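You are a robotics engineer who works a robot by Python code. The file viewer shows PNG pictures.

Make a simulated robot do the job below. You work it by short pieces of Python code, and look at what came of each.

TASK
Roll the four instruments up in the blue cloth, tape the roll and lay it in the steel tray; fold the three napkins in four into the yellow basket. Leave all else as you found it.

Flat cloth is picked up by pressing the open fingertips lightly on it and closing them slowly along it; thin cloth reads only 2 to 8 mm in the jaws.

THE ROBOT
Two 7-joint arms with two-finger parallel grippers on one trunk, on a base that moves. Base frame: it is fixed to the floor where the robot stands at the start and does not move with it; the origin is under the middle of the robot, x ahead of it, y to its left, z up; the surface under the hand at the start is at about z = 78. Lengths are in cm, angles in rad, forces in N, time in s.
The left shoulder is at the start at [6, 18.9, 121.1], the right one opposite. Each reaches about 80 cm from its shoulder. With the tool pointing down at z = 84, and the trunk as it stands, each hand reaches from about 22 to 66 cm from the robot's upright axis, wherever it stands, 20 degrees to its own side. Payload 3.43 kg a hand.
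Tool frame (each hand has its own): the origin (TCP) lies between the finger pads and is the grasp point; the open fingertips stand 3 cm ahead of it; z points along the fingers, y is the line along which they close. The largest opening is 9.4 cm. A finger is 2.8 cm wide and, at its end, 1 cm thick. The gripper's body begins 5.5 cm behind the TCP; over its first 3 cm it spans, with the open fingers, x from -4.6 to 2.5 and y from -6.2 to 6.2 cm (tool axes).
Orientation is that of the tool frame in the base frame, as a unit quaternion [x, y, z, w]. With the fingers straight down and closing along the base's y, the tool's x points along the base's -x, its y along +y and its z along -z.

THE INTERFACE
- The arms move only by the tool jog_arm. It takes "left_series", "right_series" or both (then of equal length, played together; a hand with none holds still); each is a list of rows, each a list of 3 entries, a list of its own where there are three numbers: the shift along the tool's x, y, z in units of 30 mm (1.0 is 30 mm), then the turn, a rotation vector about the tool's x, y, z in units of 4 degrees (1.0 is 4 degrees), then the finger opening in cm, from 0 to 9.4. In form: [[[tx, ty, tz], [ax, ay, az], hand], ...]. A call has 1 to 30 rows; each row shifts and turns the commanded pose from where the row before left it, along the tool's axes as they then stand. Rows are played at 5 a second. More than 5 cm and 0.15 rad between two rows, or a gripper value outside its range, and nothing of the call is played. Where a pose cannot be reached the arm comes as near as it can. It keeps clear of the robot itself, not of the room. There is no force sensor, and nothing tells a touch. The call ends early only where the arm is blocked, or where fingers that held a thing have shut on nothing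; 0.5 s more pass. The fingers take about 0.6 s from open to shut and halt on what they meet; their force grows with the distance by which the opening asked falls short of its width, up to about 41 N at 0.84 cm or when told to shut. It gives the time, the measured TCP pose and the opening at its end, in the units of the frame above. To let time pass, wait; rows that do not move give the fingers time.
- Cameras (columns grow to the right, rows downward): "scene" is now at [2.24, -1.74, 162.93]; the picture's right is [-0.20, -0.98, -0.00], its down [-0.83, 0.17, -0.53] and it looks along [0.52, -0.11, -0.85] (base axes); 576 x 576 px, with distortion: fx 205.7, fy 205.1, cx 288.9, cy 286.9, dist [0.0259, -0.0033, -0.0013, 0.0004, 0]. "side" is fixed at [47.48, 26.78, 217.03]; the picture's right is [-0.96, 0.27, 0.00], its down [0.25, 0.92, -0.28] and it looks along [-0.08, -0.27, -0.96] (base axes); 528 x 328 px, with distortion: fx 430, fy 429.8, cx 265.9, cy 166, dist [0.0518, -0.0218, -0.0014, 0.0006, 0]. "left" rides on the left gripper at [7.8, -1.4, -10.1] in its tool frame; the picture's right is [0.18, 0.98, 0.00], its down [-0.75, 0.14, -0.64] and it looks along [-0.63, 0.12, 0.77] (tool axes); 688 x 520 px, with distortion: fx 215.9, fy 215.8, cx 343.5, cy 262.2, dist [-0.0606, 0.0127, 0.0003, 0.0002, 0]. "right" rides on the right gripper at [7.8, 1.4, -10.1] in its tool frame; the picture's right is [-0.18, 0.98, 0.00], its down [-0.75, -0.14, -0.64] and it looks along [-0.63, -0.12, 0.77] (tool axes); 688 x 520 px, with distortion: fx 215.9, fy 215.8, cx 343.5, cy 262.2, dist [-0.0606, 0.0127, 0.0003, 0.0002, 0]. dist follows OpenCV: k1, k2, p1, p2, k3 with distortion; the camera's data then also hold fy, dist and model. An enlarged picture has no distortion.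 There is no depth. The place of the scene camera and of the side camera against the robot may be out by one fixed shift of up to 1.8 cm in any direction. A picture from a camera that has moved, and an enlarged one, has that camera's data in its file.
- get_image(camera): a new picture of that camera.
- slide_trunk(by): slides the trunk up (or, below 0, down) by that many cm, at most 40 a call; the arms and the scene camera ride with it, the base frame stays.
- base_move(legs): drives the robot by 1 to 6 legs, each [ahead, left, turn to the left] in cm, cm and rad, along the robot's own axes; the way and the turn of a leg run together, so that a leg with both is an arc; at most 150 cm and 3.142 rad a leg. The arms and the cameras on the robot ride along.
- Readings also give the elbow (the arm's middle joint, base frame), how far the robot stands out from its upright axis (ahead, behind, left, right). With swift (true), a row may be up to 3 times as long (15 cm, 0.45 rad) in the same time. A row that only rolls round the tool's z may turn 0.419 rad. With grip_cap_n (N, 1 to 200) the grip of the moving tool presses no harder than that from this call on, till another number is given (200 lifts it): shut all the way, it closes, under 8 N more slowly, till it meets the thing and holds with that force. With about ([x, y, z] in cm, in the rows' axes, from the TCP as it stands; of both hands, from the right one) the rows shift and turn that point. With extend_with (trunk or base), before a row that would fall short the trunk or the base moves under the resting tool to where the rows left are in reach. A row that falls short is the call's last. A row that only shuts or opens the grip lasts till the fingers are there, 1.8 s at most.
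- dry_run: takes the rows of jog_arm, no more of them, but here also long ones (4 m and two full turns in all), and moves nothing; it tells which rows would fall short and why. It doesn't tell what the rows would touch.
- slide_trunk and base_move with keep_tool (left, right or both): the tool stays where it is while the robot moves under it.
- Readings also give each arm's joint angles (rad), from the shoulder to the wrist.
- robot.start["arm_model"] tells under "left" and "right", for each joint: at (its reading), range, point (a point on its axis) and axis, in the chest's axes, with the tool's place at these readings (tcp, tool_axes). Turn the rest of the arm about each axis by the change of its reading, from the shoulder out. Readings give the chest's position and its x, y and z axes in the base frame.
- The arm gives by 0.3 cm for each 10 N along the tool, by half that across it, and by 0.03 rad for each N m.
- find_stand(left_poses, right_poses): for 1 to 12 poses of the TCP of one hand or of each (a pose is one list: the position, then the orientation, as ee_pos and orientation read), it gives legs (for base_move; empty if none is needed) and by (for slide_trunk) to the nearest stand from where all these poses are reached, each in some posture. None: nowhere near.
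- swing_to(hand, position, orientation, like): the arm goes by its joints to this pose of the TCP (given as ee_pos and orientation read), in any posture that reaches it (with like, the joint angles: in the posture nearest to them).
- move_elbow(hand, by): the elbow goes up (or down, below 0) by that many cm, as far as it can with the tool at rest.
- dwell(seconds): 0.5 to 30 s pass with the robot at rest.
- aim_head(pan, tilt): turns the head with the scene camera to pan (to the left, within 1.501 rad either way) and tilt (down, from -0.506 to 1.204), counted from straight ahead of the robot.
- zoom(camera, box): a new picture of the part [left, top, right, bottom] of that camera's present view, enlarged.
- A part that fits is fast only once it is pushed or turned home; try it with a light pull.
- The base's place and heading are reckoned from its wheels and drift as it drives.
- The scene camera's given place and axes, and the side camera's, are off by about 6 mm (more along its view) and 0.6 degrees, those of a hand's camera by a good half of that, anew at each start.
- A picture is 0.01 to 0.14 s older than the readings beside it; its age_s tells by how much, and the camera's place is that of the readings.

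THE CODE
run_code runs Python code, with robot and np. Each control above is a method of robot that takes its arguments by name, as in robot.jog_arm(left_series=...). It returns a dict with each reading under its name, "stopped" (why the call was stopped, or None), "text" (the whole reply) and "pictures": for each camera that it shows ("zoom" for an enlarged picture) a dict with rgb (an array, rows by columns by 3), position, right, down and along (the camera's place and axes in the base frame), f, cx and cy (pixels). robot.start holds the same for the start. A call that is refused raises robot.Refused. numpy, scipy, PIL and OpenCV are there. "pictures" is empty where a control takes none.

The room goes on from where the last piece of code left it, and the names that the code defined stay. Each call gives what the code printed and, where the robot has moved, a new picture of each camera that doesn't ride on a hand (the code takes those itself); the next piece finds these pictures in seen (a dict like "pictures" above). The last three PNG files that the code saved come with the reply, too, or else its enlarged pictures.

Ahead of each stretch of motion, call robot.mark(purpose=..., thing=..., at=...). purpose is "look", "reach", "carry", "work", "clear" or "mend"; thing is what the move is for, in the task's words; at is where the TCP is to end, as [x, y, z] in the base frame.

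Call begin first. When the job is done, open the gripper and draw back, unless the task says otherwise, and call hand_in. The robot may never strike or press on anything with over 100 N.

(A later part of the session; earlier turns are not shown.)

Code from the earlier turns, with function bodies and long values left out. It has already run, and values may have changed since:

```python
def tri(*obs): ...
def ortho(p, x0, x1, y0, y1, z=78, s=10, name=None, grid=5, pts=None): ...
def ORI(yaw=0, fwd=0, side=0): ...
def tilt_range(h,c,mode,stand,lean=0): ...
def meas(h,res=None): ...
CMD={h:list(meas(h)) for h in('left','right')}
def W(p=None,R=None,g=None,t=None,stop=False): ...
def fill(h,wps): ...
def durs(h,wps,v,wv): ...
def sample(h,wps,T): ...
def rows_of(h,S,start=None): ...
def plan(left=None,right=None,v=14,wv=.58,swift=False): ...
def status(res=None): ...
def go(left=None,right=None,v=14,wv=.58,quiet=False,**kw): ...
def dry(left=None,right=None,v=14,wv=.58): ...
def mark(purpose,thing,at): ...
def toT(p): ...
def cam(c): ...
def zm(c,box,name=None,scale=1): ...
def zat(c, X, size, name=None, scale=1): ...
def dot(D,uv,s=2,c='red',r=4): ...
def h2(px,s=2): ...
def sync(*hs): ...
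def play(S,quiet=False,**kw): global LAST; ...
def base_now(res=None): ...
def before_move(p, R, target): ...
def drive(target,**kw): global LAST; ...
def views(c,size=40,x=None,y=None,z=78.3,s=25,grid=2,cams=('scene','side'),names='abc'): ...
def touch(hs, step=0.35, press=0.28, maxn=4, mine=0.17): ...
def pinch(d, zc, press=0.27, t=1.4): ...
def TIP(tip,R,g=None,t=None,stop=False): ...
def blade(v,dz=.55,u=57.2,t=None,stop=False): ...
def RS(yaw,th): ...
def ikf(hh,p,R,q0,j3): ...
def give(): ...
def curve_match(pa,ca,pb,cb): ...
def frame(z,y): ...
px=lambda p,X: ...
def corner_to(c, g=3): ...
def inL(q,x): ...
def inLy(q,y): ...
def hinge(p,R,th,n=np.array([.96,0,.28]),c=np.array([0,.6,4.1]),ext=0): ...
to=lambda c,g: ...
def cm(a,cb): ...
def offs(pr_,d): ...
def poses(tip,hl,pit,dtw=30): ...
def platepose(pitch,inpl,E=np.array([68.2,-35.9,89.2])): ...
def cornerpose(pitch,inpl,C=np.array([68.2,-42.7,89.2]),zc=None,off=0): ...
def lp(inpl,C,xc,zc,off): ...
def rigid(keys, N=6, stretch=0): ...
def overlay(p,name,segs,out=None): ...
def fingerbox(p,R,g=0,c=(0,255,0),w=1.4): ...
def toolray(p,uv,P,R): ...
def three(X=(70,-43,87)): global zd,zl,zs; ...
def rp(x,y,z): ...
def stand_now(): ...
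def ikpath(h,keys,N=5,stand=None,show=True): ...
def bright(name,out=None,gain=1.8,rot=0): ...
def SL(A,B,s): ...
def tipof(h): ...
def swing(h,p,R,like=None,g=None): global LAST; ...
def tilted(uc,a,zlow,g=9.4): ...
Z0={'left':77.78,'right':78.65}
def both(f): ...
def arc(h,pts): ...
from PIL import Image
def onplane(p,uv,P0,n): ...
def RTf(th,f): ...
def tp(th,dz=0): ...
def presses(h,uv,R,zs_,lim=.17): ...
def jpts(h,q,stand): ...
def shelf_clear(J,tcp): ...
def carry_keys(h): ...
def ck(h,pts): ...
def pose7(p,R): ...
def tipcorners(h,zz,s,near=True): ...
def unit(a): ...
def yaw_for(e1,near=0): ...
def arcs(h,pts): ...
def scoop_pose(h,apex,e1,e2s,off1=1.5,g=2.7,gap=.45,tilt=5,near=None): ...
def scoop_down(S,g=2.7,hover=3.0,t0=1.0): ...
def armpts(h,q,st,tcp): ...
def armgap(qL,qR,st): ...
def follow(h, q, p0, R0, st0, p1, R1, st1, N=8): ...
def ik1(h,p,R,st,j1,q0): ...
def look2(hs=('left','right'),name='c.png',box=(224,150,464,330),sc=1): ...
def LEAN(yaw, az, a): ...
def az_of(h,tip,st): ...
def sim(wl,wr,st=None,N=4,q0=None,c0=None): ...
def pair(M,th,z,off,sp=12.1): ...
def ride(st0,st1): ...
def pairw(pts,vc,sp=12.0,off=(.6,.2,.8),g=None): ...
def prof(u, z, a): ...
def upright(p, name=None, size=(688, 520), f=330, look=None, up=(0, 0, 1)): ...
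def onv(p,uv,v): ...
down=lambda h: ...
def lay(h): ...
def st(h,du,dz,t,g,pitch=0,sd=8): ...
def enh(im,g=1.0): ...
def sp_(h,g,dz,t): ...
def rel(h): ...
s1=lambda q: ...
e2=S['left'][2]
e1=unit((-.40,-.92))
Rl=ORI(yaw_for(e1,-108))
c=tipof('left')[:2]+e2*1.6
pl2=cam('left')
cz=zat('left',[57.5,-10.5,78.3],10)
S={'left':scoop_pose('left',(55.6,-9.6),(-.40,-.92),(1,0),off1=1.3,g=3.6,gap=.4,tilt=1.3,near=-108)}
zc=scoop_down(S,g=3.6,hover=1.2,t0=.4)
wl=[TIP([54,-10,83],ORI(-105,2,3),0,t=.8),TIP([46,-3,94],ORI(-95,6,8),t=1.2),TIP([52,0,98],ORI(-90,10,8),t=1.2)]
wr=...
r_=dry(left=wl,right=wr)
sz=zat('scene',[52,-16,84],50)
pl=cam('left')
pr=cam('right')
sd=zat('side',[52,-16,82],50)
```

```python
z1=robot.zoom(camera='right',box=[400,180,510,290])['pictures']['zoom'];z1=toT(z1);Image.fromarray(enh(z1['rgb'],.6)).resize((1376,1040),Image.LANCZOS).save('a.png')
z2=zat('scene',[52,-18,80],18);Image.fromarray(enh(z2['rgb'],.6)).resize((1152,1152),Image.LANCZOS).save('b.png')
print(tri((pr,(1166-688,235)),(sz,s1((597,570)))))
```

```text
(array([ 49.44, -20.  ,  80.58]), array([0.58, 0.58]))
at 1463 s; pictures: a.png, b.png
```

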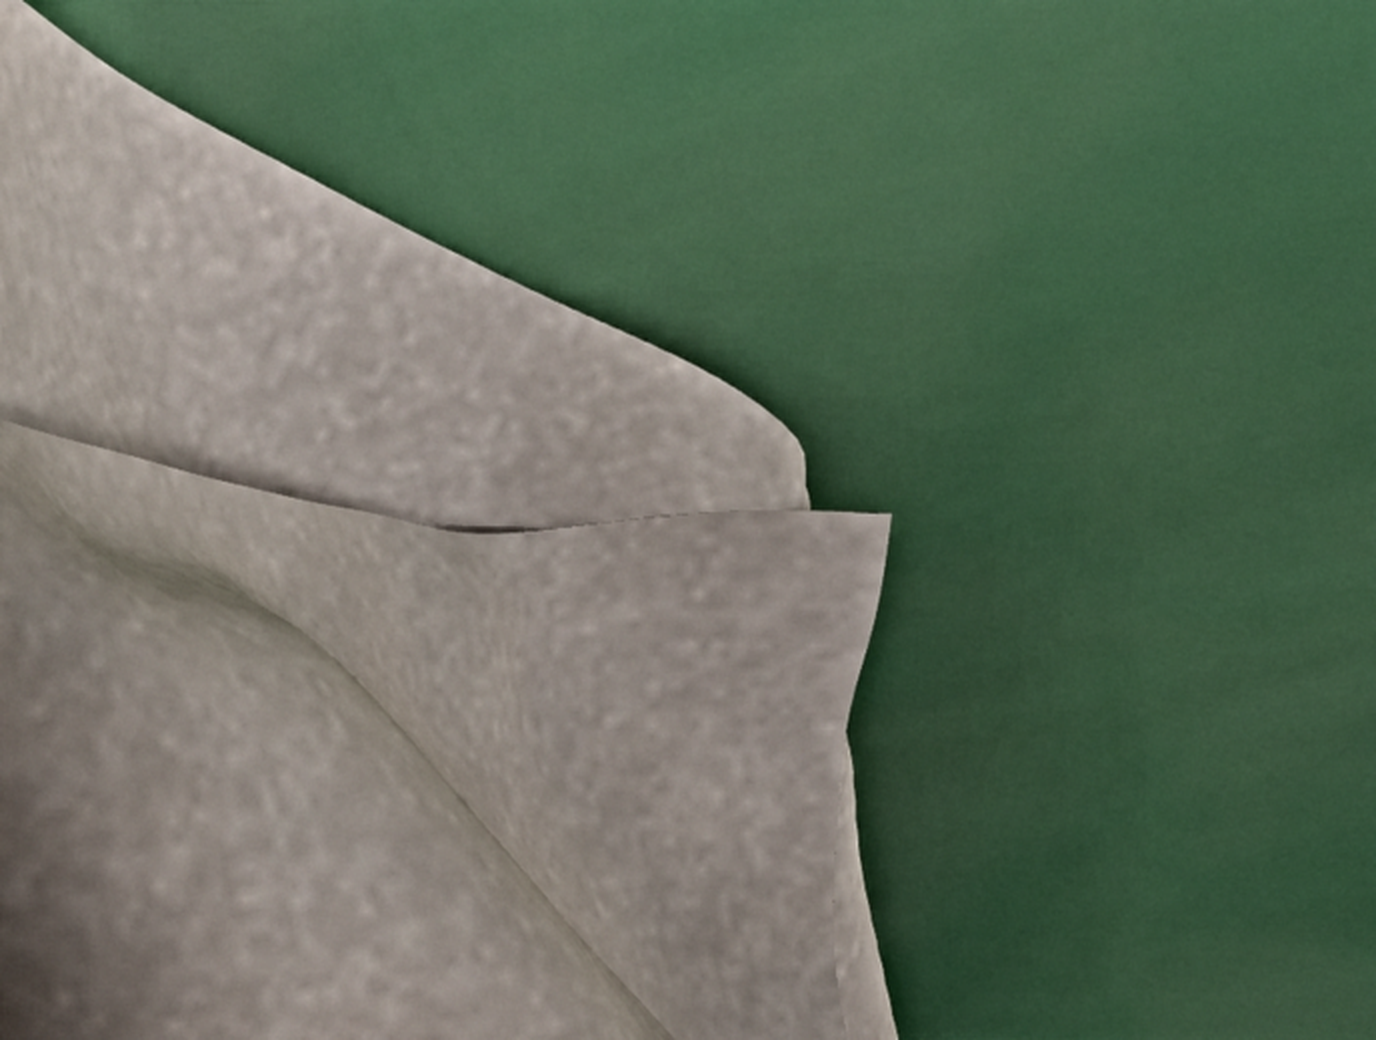

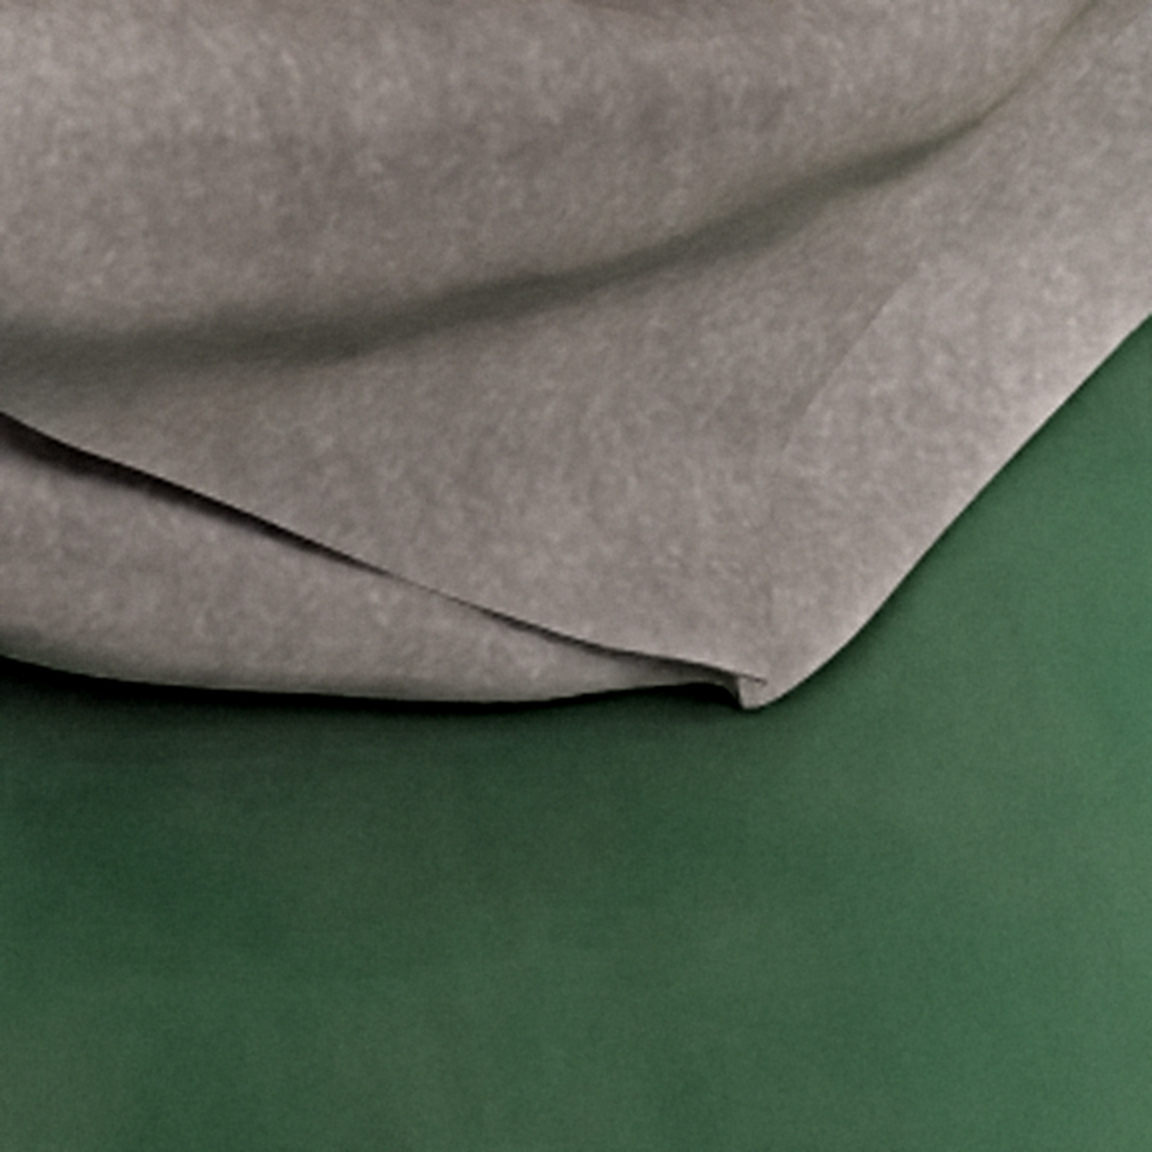

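```python
mark('reach','grey napkin',[49,-19.5,82.5])
wr=[TIP([61,-30,83],ORI(75,5,-6),0,t=.8,stop=True),W(g=3.0,t=.4),TIP([60.5,-32,88],ORI(80,8,-9),3.0,t=.6),TIP([51,-28,89],ORI(90,22,-12),3.0,t=1.0),TIP([45.5,-20,85],ORI(90,34,-10),3.0,t=1.0)]
wl=[TIP([52,-1,96.5],ORI(-90,10,8),0,t=.8),W(t=.4),W(t=.6),W(t=1.0),W(t=1.0)]
sim(wl,wr);r_=dry(left=wl,right=wr);assert 'every row' in r_['text']
go(left=wl,right=wr)
sz=zat('scene',[52,-16,82],44);Image.fromarray(enh(sz['rgb'],.4)).resize((1000,1000),Image.LANCZOS).save('c.png')
r2=zat('right',[50.5,-19,80.5],18);Image.fromarray(enh(r2['rgb'],.5)).resize((1376,1040),Image.LANCZOS).save('a.png')
```

```text
L [-0.46  0.82  0.02  1.73 -0.42  0.52 -0.75] 0.0 R [ 0.09  1.38 -0.13  1.27 -0.19  0.53 -1.26] 0.0 gap 12.5 shelf [np.float64(23.5), np.float64(15.0)]
L [-0.46  0.82  0.02  1.73 -0.42  0.52 -0.75] 0.0 R [ 0.09  1.38 -0.13  1.27 -0.19  0.53 -1.26] 0.0 gap 12.5 shelf [np.float64(23.5), np.float64(15.0)]
L [-0.46  0.82  0.02  1.73 -0.42  0.52 -0.75] 0.0 R [ 0.11  1.21 -0.11  1.44 -0.31  0.46 -1.26] 0.0 gap 14.0 shelf [np.float64(23.5), np.float64(16.0)]
L [-0.46  0.82  0.02  1.73 -0.42  0.52 -0.75] 0.0 R [ 0.02  0.2   1.38  1.14 -1.41  0.18 -0.28] 0.0 gap 12.0 shelf [np.float64(23.5), np.float64(28.7)]
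L [-0.46  0.82  0.02  1.73 -0.42  0.52 -0.75] 0.0 R [-0.25  0.15  1.62  1.24 -2.55  0.51  1.14] 0.0 gap 11.0 shelf [np.float64(23.5), np.float64(37.0)]
19 rows; every row is in reach
l p [51.53 -1.21 99.46] err [0.05 0.2  0.03] aerr 0.004 g 0.2 q [-0.46  0.84 -0.04  1.79 -0.43  0.5  -0.74] elb [ 32.   4. 141.]
r p [ 43.86 -19.53  87.44] err [ 0.04  0.04 -0.01] aerr 0.002 g 3.0 q [-0.26  0.11  1.67  1.22 -2.53  0.5   1.13] elb [ 25. -18. 131.]
t 1468.2 stopped None base [2.76, -3.88, -0.149] chest [3.16, -3.78, 121.51]
at 1468 s; pictures: scene, side, c.png, a.png
```

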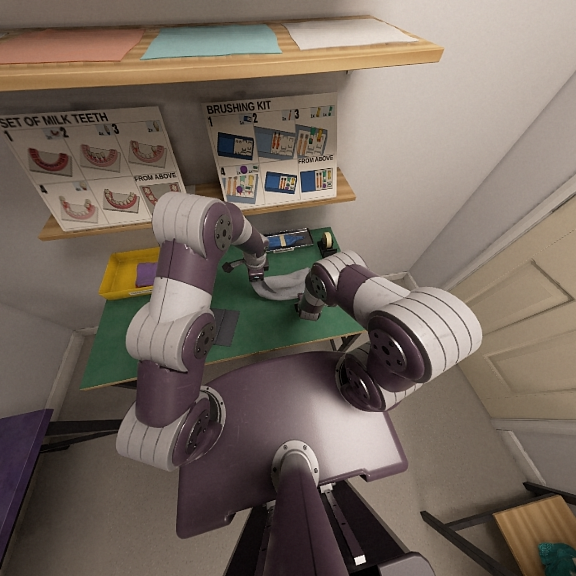

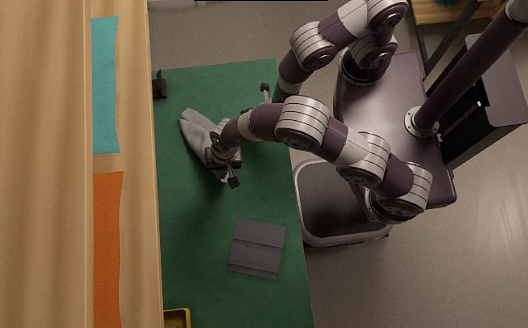

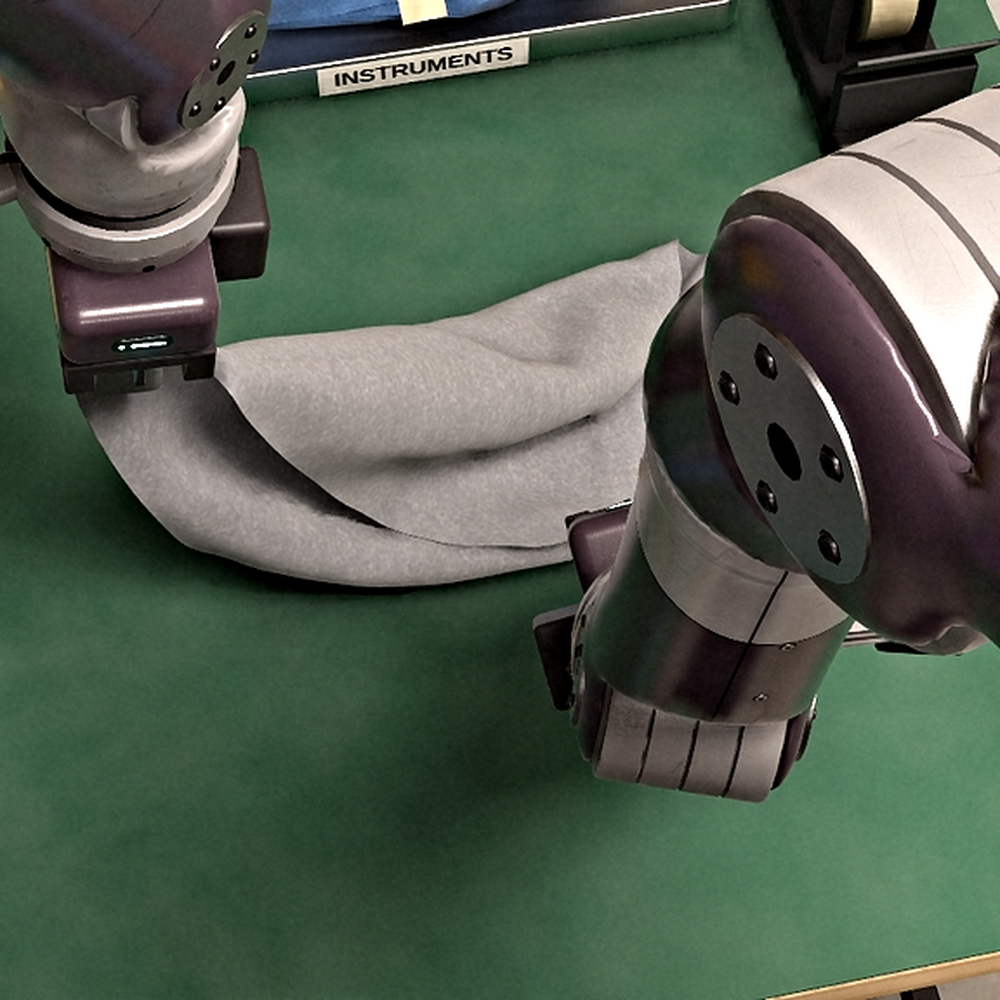

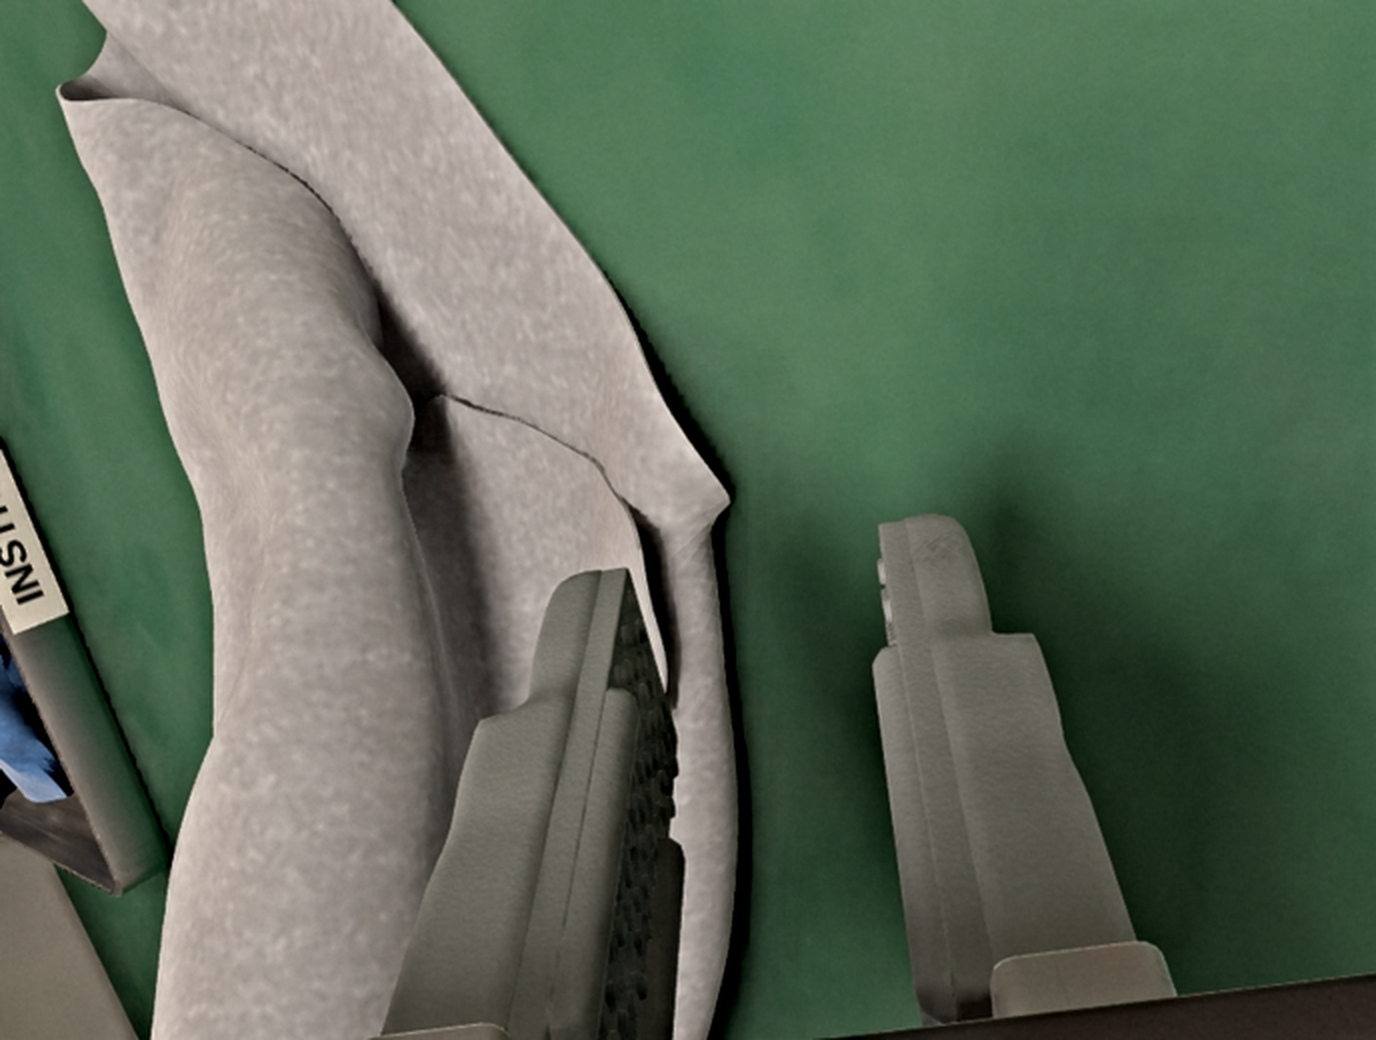

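```python
import inspect, linecache
print(status())
```

```text
l p [51.53 -1.21 99.46] err [0.05 0.2  0.03] aerr 0.004 g 0.2 q [-0.46  0.84 -0.04  1.79 -0.43  0.5  -0.74] elb [ 32.   4. 141.]
r p [ 43.86 -19.53  87.44] err [ 0.04  0.04 -0.01] aerr 0.002 g 3.0 q [-0.26  0.11  1.67  1.22 -2.53  0.5   1.13] elb [ 25. -18. 131.]
t 1468.2 stopped None base [2.76, -3.88, -0.149] chest [3.16, -3.78, 121.51]
None
at 1468 s; pictures: none, as the robot has not moved
```

```python
ps=cam('scene');pd_=cam('side');pr=cam('right');pl=cam('left')
z1=zat('scene',[52,-15,82],50,'a.png')
z2=zat('side',[52,-15,82],55,'b.png')
Image.fromarray(np.hstack([pl['rgb'],pr['rgb']])).save('c.png')
print(tipof('left'),tipof('right'))
```

```text
[52.  -1.  96.5] [ 45.5 -20.   85. ]
at 1468 s; pictures: a.png, b.png, c.png
```

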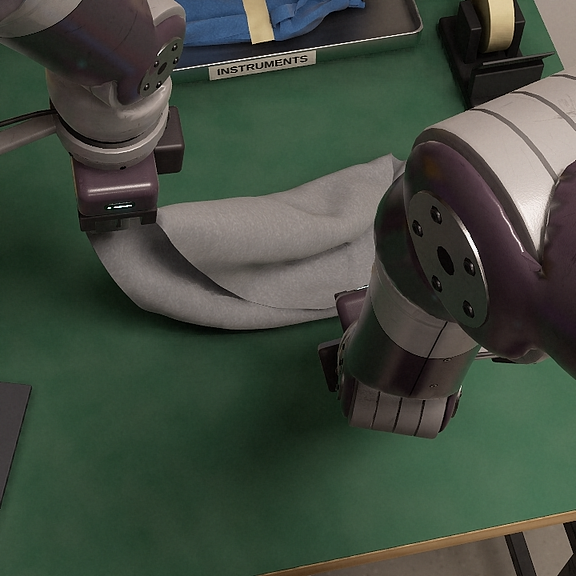

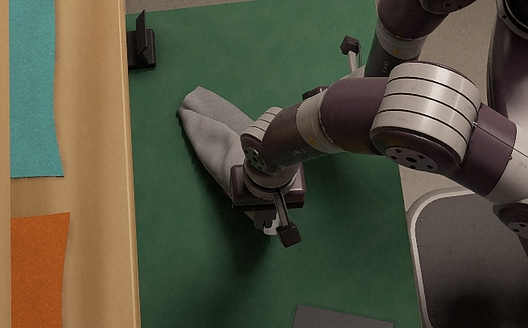

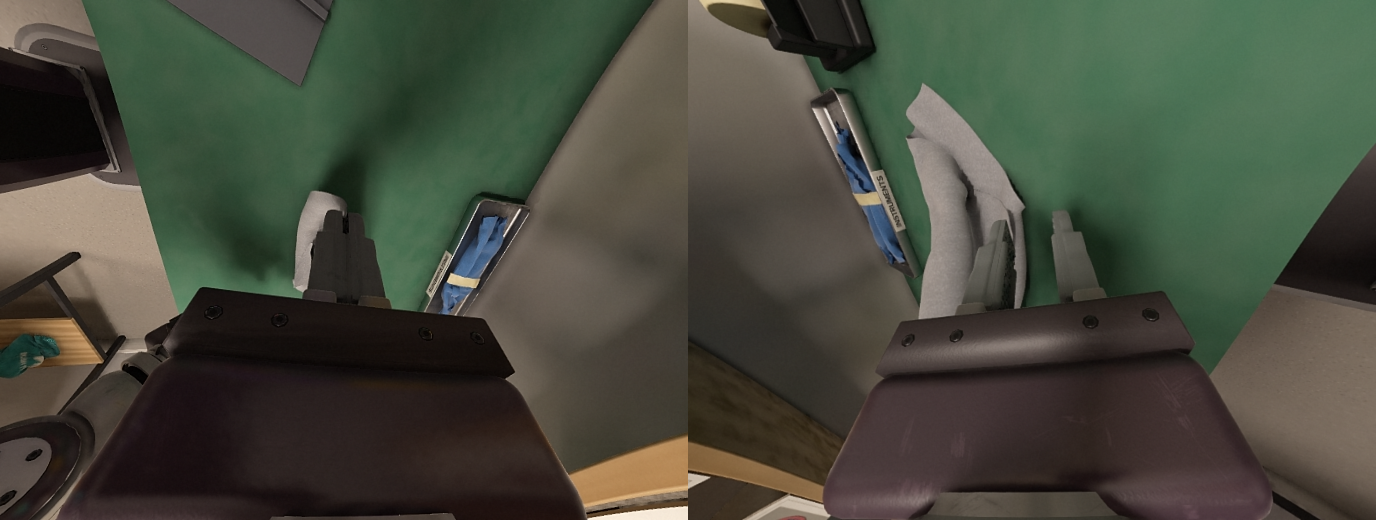

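```python
zr=zm('right',[180,60,420,320],'a.png')
Image.fromarray(enh(np.array(Image.open('a.png')),0.8)).resize((1000,1083)).save('a.png') if False else None
im=Image.open('a.png');print(im.size)
zr2=zm('right',[290,165,380,255],'b.png')
zs=zat('scene',[53,-19,80],22,'c.png')
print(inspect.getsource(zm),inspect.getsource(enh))
```

```text
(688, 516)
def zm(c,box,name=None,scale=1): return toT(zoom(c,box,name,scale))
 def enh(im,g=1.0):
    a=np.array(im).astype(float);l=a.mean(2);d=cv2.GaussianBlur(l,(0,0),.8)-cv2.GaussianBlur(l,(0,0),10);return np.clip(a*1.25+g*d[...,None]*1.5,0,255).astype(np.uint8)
at 1468 s; pictures: a.png, b.png, c.png
```

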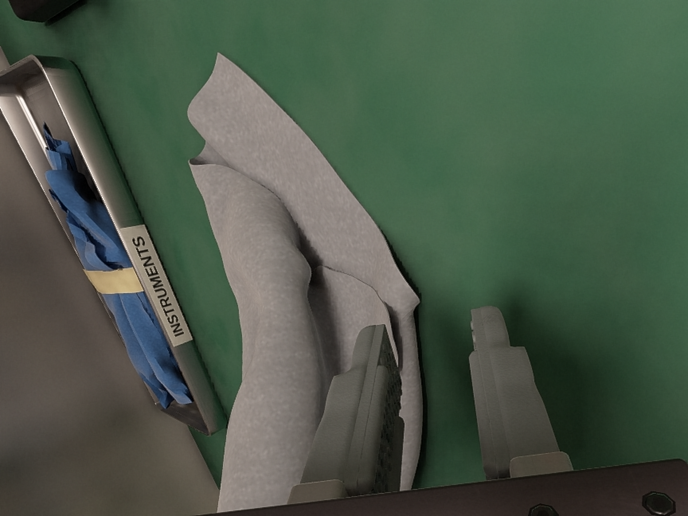

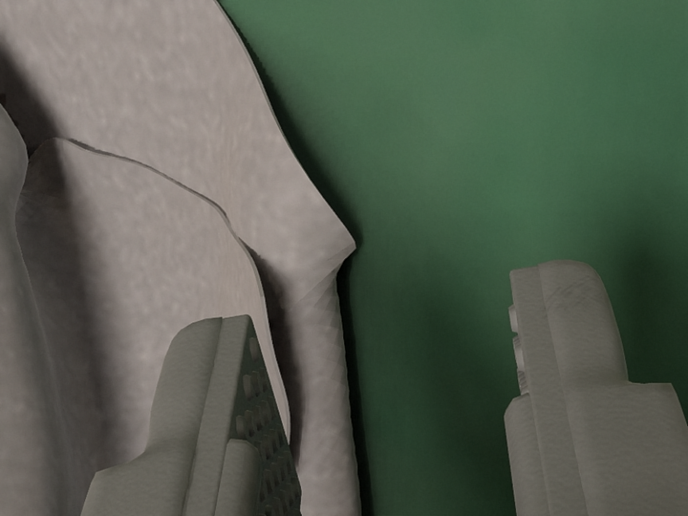

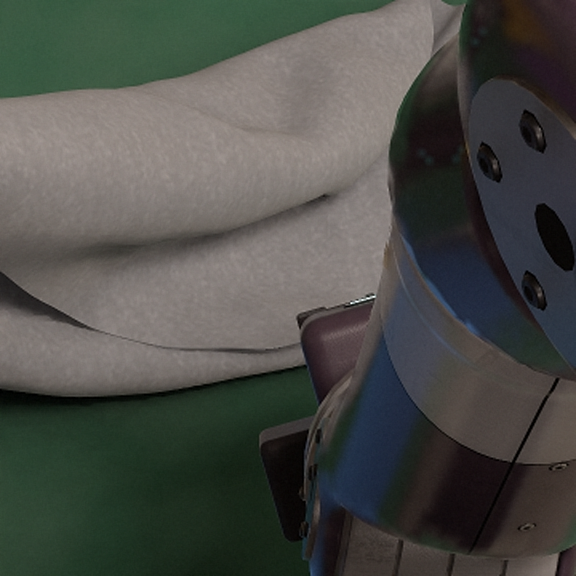

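```python
st0=stand_now();print(st0)
for yawR,a in ((0,45),(20,45),(0,60),(45,45),(90,45)):
    tipR=[44,-16,88]
    az=az_of('right',tipR,st0)
    wl=[TIP([53,-3,106],ORI(-90,22,2)),TIP([55,-5,115],ORI(-90,38,-5))]
    wr=[TIP([44,-20,87],LEAN((90+yawR)/2,az*.5,38)),TIP(tipR,LEAN(yawR,az,a))]
    print(yawR,a,round(az,1));sim(wl,wr)
```

```text
(np.float64(3.2670909571618614), np.float64(-3.4638297703021137), np.float64(-0.6370711474492657), 121.51)
0 45 10.2
L [-0.49  0.6  -0.07  1.92 -0.55  0.41 -0.6 ] 0.0 R [-0.21  0.04  1.62  1.42 -2.82  0.58  2.26] 2.4 gap 11.8 shelf [np.float64(21.7), np.float64(37.3)]
L [-0.53  0.39 -0.03  1.99 -1.    0.31 -0.1 ] 0.0 R [-0.36  0.01  1.62  1.41 -2.66  0.59  2.96] 4.5 gap 9.7 shelf [np.float64(21.1), np.float64(37.1)]
20 45 10.2
L [-0.49  0.6  -0.07  1.92 -0.55  0.41 -0.6 ] 0.0 R [-0.21  0.04  1.62  1.42 -2.82  0.58  2.09] 2.4 gap 11.8 shelf [np.float64(21.7), np.float64(37.3)]
L [-0.53  0.39 -0.03  1.99 -1.    0.31 -0.1 ] 0.0 R [-0.36  0.08  1.62  1.46 -2.82  0.79  2.87] 2.4 gap 10.0 shelf [np.float64(21.1), np.float64(37.1)]
0 60 10.2
L [-0.49  0.6  -0.07  1.92 -0.55  0.41 -0.6 ] 0.0 R [-0.21  0.04  1.62  1.42 -2.82  0.58  2.26] 2.4 gap 11.8 shelf [np.float64(21.7), np.float64(37.3)]
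L [-0.53  0.39 -0.03  1.99 -1.    0.31 -0.1 ] 0.0 R [-0.39  0.16  1.62  1.4  -2.72  0.92  2.96] 7.3 gap 9.4 shelf [np.float64(21.1), np.float64(37.9)]
45 45 10.2
L [-0.49  0.6  -0.07  1.92 -0.55  0.41 -0.6 ] 0.0 R [-0.21  0.04  1.62  1.42 -2.82  0.58  1.87] 2.4 gap 11.8 shelf [np.float64(21.7), np.float64(37.3)]
L [-0.53  0.39 -0.03  1.99 -1.    0.31 -0.1 ] 0.0 R [-0.35  0.08  1.62  1.46 -2.82  0.79  2.43] 2.4 gap 10.0 shelf [np.float64(21.1), np.float64(37.1)]
90 45 10.2
L [-0.49  0.6  -0.07  1.92 -0.55  0.41 -0.6 ] 0.0 R [-0.21  0.04  1.62  1.42 -2.82  0.58  1.48] 2.4 gap 11.8 shelf [np.float64(21.7), np.float64(37.3)]
L [-0.53  0.39 -0.03  1.99 -1.    0.31 -0.1 ] 0.0 R [-0.35  0.08  1.62  1.46 -2.82  0.79  1.64] 2.4 gap 10.0 shelf [np.float64(21.1), np.float64(37.1)]
at 1468 s; pictures: none, as the robot has not moved
```

```python
wl=[TIP([52.5,-3,105],ORI(-90,20,3),t=1.0),TIP([54,-6,114],ORI(-90,36,-3),t=1.2),W(t=.6)]
wr=[W(),W(),W()]
sim(wl,wr)
r_=dry(left=wl);assert 'every row' in r_['text']
mark('work','grey napkin',[52.3,-6,116.4])
go(left=wl)
ps=cam('scene');pd_=cam('side');pr=cam('right');pl=cam('left')
z1=zat('scene',[52,-10,92],50,'a.png')
z2=zat('side',[52,-10,90],45,'b.png')
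Image.fromarray(np.hstack([pl['rgb'],pr['rgb']])).save('c.png')
```

```text
L [-0.5   0.63 -0.07  1.91 -0.51  0.44 -0.63] 0.0 R [-0.25  0.16  1.62  1.24 -2.55  0.51  1.15] 0.0 gap 10.1 shelf [np.float64(22.2), np.float64(37.0)]
L [-0.57  0.42 -0.05  1.99 -0.94  0.37 -0.15] 0.0 R [-0.25  0.16  1.62  1.24 -2.55  0.51  1.15] 0.0 gap 8.9 shelf [np.float64(21.8), np.float64(37.0)]
L [-0.57  0.42 -0.05  1.99 -0.94  0.37 -0.15] 0.0 R [-0.25  0.16  1.62  1.24 -2.55  0.51  1.15] 0.0 gap 8.9 shelf [np.float64(21.8), np.float64(37.0)]
14 rows; every row is in reach
l p [ 52.27  -5.74 116.43] err [0.04 0.13 0.01] aerr 0.003 g 0.2 q [-0.58  0.39 -0.02  1.98 -0.95  0.37 -0.13] elb [ 22.   7. 150.]
r p [ 43.87 -19.52  87.44] err [ 0.05  0.05 -0.01] aerr 0.002 g 3.0 q [-0.26  0.12  1.67  1.22 -2.52  0.5   1.13] elb [ 25. -18. 131.]
t 1471.1 stopped None base [2.76, -3.88, -0.149] chest [3.13, -3.77, 121.51]
at 1472 s; pictures: scene, side, a.png, b.png, c.png
```

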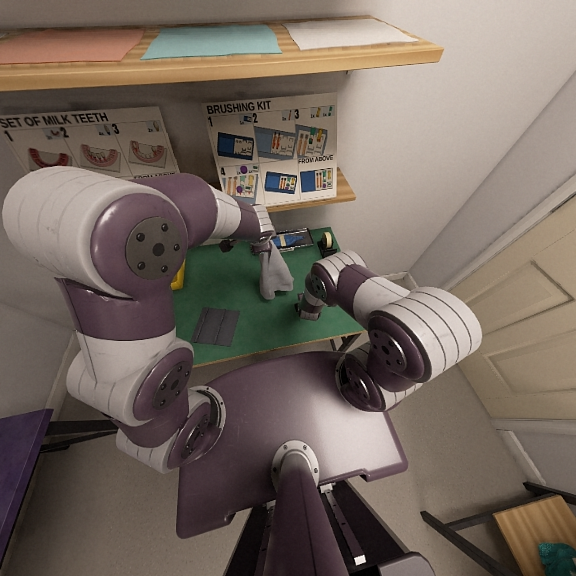

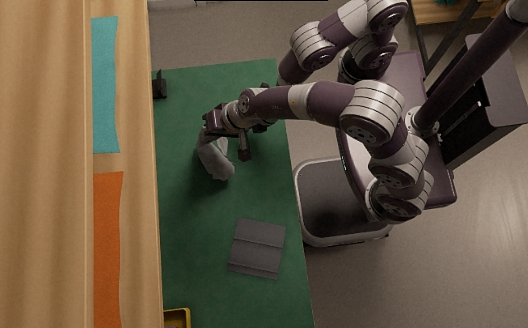

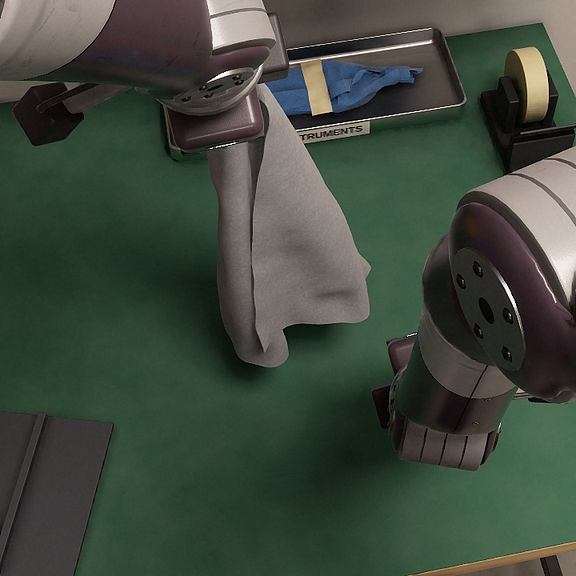

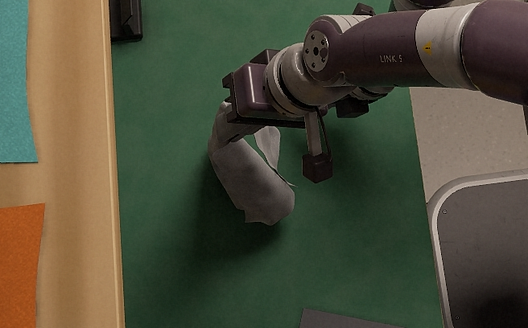

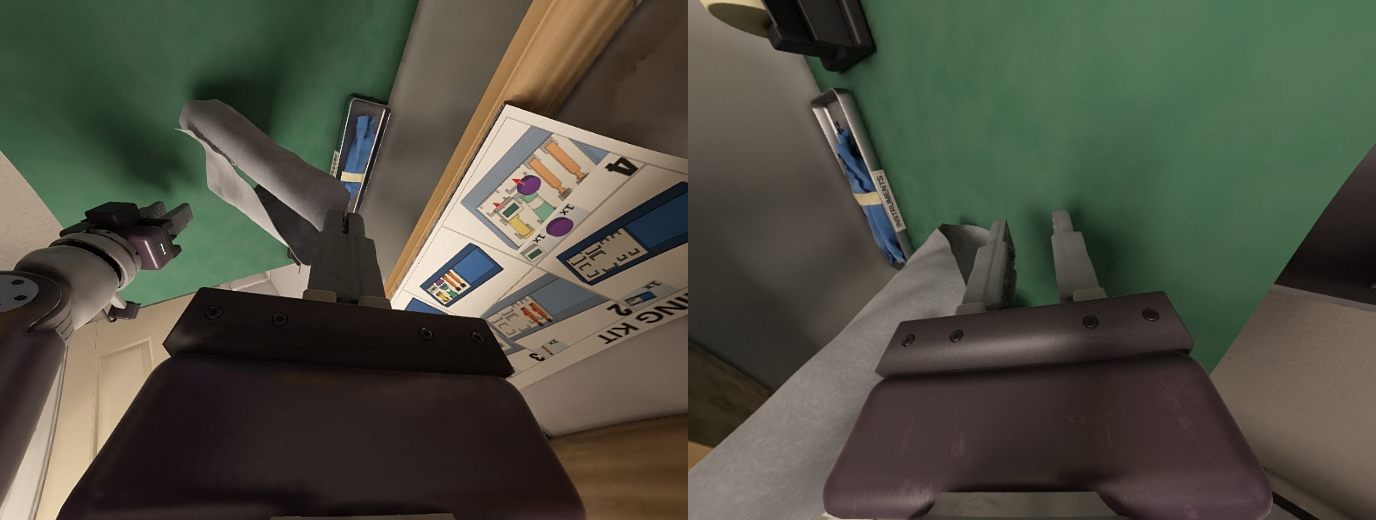

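```python
zs=zm('scene',[245,250,305,310]);zl=zm('left',[160,85,340,275]);zd=zm('side',[180,125,250,190])
for z,n in((zs,'a.png'),(zl,'b.png'),(zd,'c.png')):
    I=Image.fromarray(enh(z['rgb'],.8));I=I.resize((I.width*3//2,I.height*3//2),Image.BICUBIC);I.save(n);print(I.size)
```

```text
(864, 864)
(1032, 774)
(792, 492)
at 1473 s; pictures: a.png, b.png, c.png
```

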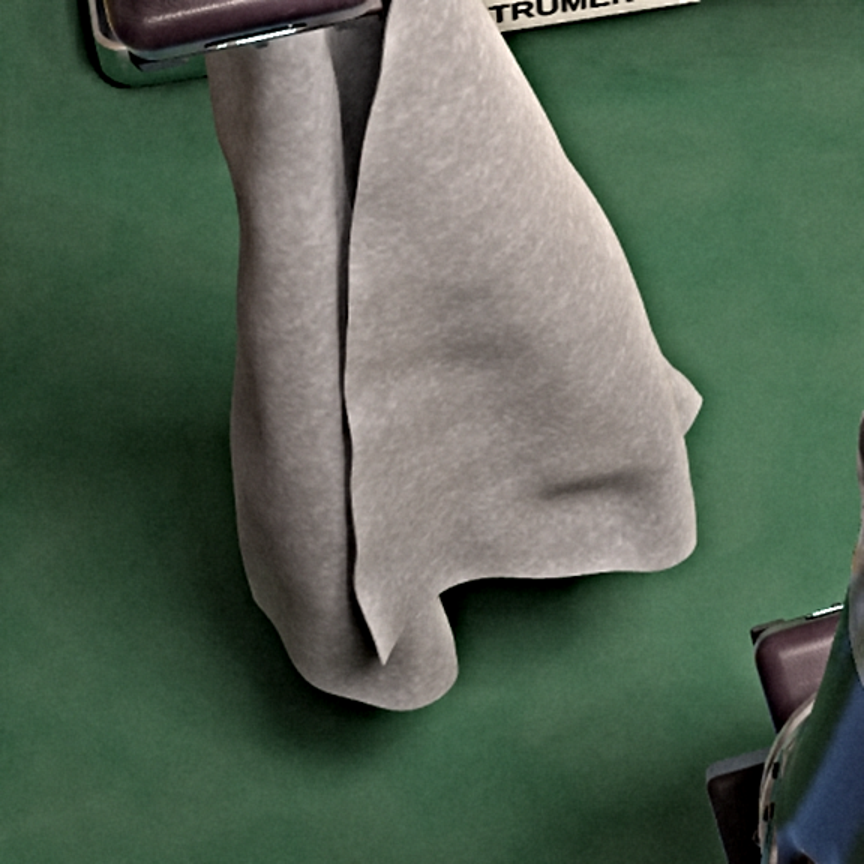

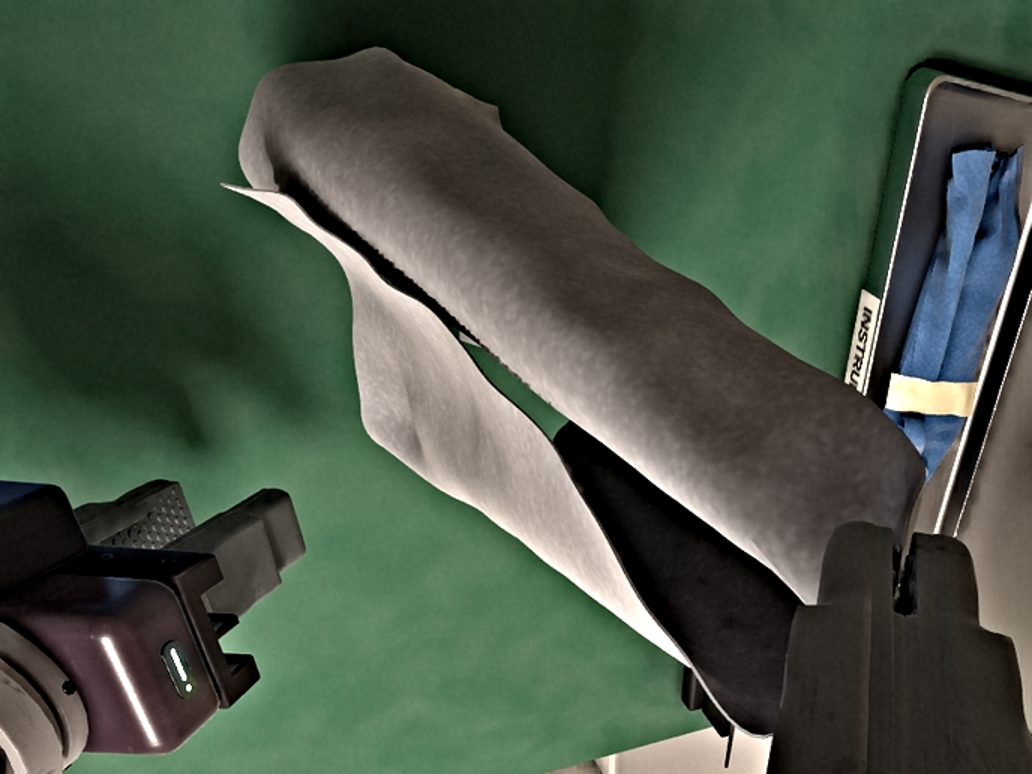

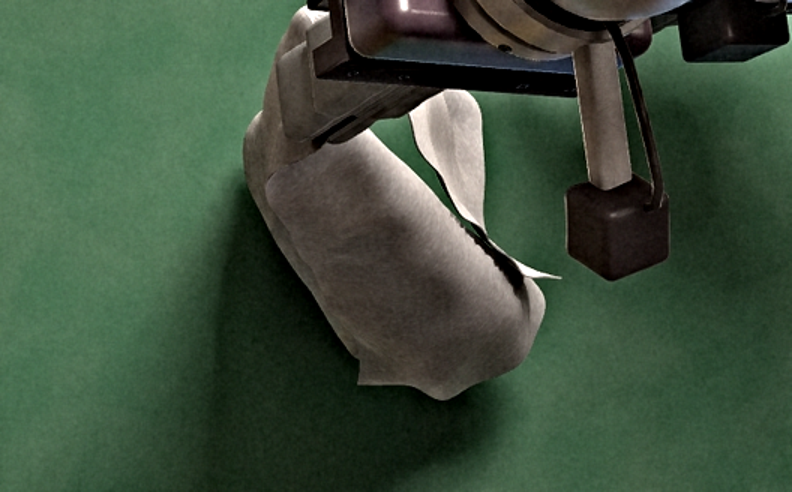

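```python
k=1.5
B_=tri((zs,h2((385,664),k)),(zl,h2((221,184),k)),(zd,h2((561,278),k)));print(B_)
print(tri((zs,h2((385,664),k)),(zl,h2((221,184),k))),tri((zd,h2((561,278),k)),(zl,h2((221,184),k))))
def edge3(pa,pts_a,pb,poly_b,k=1.5):
    poly=np.array(poly_b,float);Q=np.vstack([np.linspace(a,b,12) for a,b in zip(poly[:-1],poly[1:])])
    for q in pts_a:
        best=min(((tri((pa,h2(q,k)),(pb,h2(b,k)))) for b in Q),key=lambda r:r[1].sum());print(q,best)
print('edge to C');edge3(zs,[(370,630),(356,595),(352,500),(346,380)],zl,[(221,184),(260,189),(295,200),(350,245),(400,288),(450,330),(500,392),(555,445)])
print('edge to A');edge3(zs,[(400,630),(440,593),(520,576),(660,570)],zl,[(221,184),(265,205),(320,243),(348,275),(352,340),(362,420),(385,447)])
print(zl['position'],zs['position'])
```

```text
(array([47.02, -6.56, 90.14]), array([0.44, 0.5 , 0.15]))
(array([46.87, -6.53, 90.4 ]), array([0.46, 0.46])) (array([46.78, -5.26, 94.  ]), array([0.28, 0.28]))
edge to C
(370, 630) (array([48.67, -6.73, 89.77]), array([0., 0.]))
(356, 595) (array([48.77, -6.51, 91.67]), array([0.02, 0.02]))
(352, 500) (array([49.68, -6.84, 95.16]), array([0.03, 0.03]))
(346, 380) (array([50.52, -7.13, 99.55]), array([0.04, 0.04]))
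edge to A
(400, 630) (array([48.66, -7.59, 89.48]), array([0.01, 0.01]))
(440, 593) (array([49.37, -8.92, 89.91]), array([0.01, 0.01]))
(520, 576) (array([ 48.95, -11.23,  90.77]), array([0.04, 0.04]))
(660, 570) (array([ 49.74, -15.48,  88.16]), array([0.06, 0.06]))
[ 45.15573616   2.34870008 123.46      ] [  5.61133833  -5.00626429 163.36      ]
at 1473 s; pictures: none, as the robot has not moved
```

```python
for yawR,az,a in ((0,0,35),(10,0,35),(0,-15,35),(15,5,35),(20,10,35),(0,0,25),(-15,0,30)):
    R=LEAN(yawR,az,a)
    wr=[TIP([42,-14,90],LEAN((90+yawR)/2,(az-15)/2,a)),TIP([43,-6.5,91],R),TIP([48.8,-7,89.3],R)]
    print('---',yawR,az,a);sim([W()]*3,wr);r_=dry(right=wr)
Image.fromarray(np.hstack([np.array(ortho(zl,42,58,-16,0,z=90,s=35,grid=1)),np.array(ortho(zd,42,58,-16,0,z=90,s=35,grid=1))])).save('a.png')
```

```text
--- 0 0 35
L [-0.57  0.41 -0.02  1.97 -0.94  0.37 -0.15] 0.0 R [-0.48 -0.14  1.62  1.48 -2.35  0.47  2.  ] 0.0 gap 8.0 shelf [np.float64(21.8), np.float64(37.4)]
L [-0.57  0.41 -0.02  1.97 -0.94  0.37 -0.15] 0.0 R [-0.67 -0.11  1.62  1.32 -2.04  0.4   2.64] 0.0 gap 6.7 shelf [np.float64(21.8), np.float64(36.1)]
L [-0.57  0.41 -0.02  1.97 -0.94  0.37 -0.15] 0.0 R [-0.54  0.13  1.53  1.11 -2.09  0.34  2.56] 0.0 gap 4.2 shelf [np.float64(21.8), np.float64(31.9)]
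19 rows; every row is in reach
--- 10 0 35
L [-0.57  0.41 -0.02  1.97 -0.94  0.37 -0.15] 0.0 R [-0.48 -0.14  1.62  1.48 -2.35  0.47  1.92] 0.0 gap 8.0 shelf [np.float64(21.8), np.float64(37.4)]
L [-0.57  0.41 -0.02  1.97 -0.94  0.37 -0.15] 0.0 R [-0.67 -0.11  1.62  1.32 -2.04  0.4   2.47] 0.0 gap 6.7 shelf [np.float64(21.8), np.float64(36.1)]
L [-0.57  0.41 -0.02  1.97 -0.94  0.37 -0.15] 0.0 R [-0.54  0.13  1.53  1.11 -2.09  0.34  2.39] 0.0 gap 4.2 shelf [np.float64(21.8), np.float64(31.9)]
17 rows; every row is in reach
--- 0 -15 35
L [-0.57  0.41 -0.02  1.97 -0.94  0.37 -0.15] 0.0 R [-0.54 -0.11  1.61  1.43 -2.07  0.48  1.77] 0.0 gap 7.5 shelf [np.float64(21.8), np.float64(37.4)]
L [-0.57  0.41 -0.02  1.97 -0.94  0.37 -0.15] 0.0 R [-0.75 -0.    1.55  1.24 -1.58  0.5   2.23] 0.0 gap 5.8 shelf [np.float64(21.8), np.float64(36.0)]
L [-0.57  0.41 -0.02  1.97 -0.94  0.37 -0.15] 0.0 R [-0.62  0.23  1.44  1.07 -1.61  0.45  2.12] 0.0 gap 3.3 shelf [np.float64(21.8), np.float64(31.9)]
18 rows; every row is in reach
--- 15 5 35
L [-0.57  0.41 -0.02  1.97 -0.94  0.37 -0.15] 0.0 R [-0.46 -0.14  1.62  1.5  -2.44  0.47  1.95] 0.0 gap 8.2 shelf [np.float64(21.8), np.float64(37.4)]
L [-0.57  0.41 -0.02  1.97 -0.94  0.37 -0.15] 0.0 R [-0.63 -0.12  1.62  1.35 -2.25  0.38  2.56] 0.0 gap 6.9 shelf [np.float64(21.8), np.float64(36.1)]
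L [-0.57  0.41 -0.02  1.97 -0.94  0.37 -0.15] 0.0 R [-0.5   0.11  1.54  1.13 -2.31  0.31  2.5 ] 0.0 gap 4.4 shelf [np.float64(21.8), np.float64(31.9)]
16 rows; every row is in reach
--- 20 10 35
L [-0.57  0.41 -0.02  1.97 -0.94  0.37 -0.15] 0.0 R [-0.44 -0.15  1.62  1.51 -2.54  0.47  1.98] 0.0 gap 8.4 shelf [np.float64(21.8), np.float64(37.4)]
L [-0.57  0.41 -0.02  1.97 -0.94  0.37 -0.15] 0.0 R [-0.59 -0.14  1.62  1.38 -2.47  0.36  2.66] 0.0 gap 7.0 shelf [np.float64(21.8), np.float64(36.1)]
L [-0.57  0.41 -0.02  1.97 -0.94  0.37 -0.15] 0.0 R [-0.46  0.09  1.56  1.14 -2.54  0.28  2.62] 0.0 gap 4.8 shelf [np.float64(21.8), np.float64(31.9)]
16 rows; every row is in reach
--- 0 0 25
L [-0.57  0.41 -0.02  1.97 -0.94  0.37 -0.15] 0.0 R [-0.4  -0.11  1.53  1.45 -2.03  0.24  1.61] 0.0 gap 6.6 shelf [np.float64(21.8), np.float64(36.9)]
L [-0.57  0.41 -0.02  1.97 -0.94  0.37 -0.15] 0.0 R [-0.59 -0.03  1.47  1.33 -1.54  0.23  2.07] 0.0 gap 4.2 shelf [np.float64(21.8), np.float64(35.6)]
L [-0.57  0.41 -0.02  1.97 -0.94  0.37 -0.15] 0.0 R [-0.48  0.25  1.28  1.21 -1.53  0.19  1.96] 0.0 gap 1.0 shelf [np.float64(21.8), np.float64(31.0)]
18 rows; every row is in reach
--- -15 0 30
L [-0.57  0.41 -0.02  1.97 -0.94  0.37 -0.15] 0.0 R [-0.44 -0.17  1.62  1.44 -2.2   0.33  1.94] 0.0 gap 7.7 shelf [np.float64(21.8), np.float64(37.2)]
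L [-0.57  0.41 -0.02  1.97 -0.94  0.37 -0.15] 0.0 R [-0.63 -0.13  1.62  1.27 -1.76  0.3   2.58] 0.0 gap 6.1 shelf [np.float64(21.8), np.float64(35.8)]
L [-0.57  0.41 -0.02  1.97 -0.94  0.37 -0.15] 0.0 R [-0.51  0.14  1.48  1.1  -1.77  0.25  2.48] 0.0 gap 3.2 shelf [np.float64(21.8), np.float64(31.6)]
21 rows; every row is in reach
at 1473 s; pictures: scene, side, a.png
```

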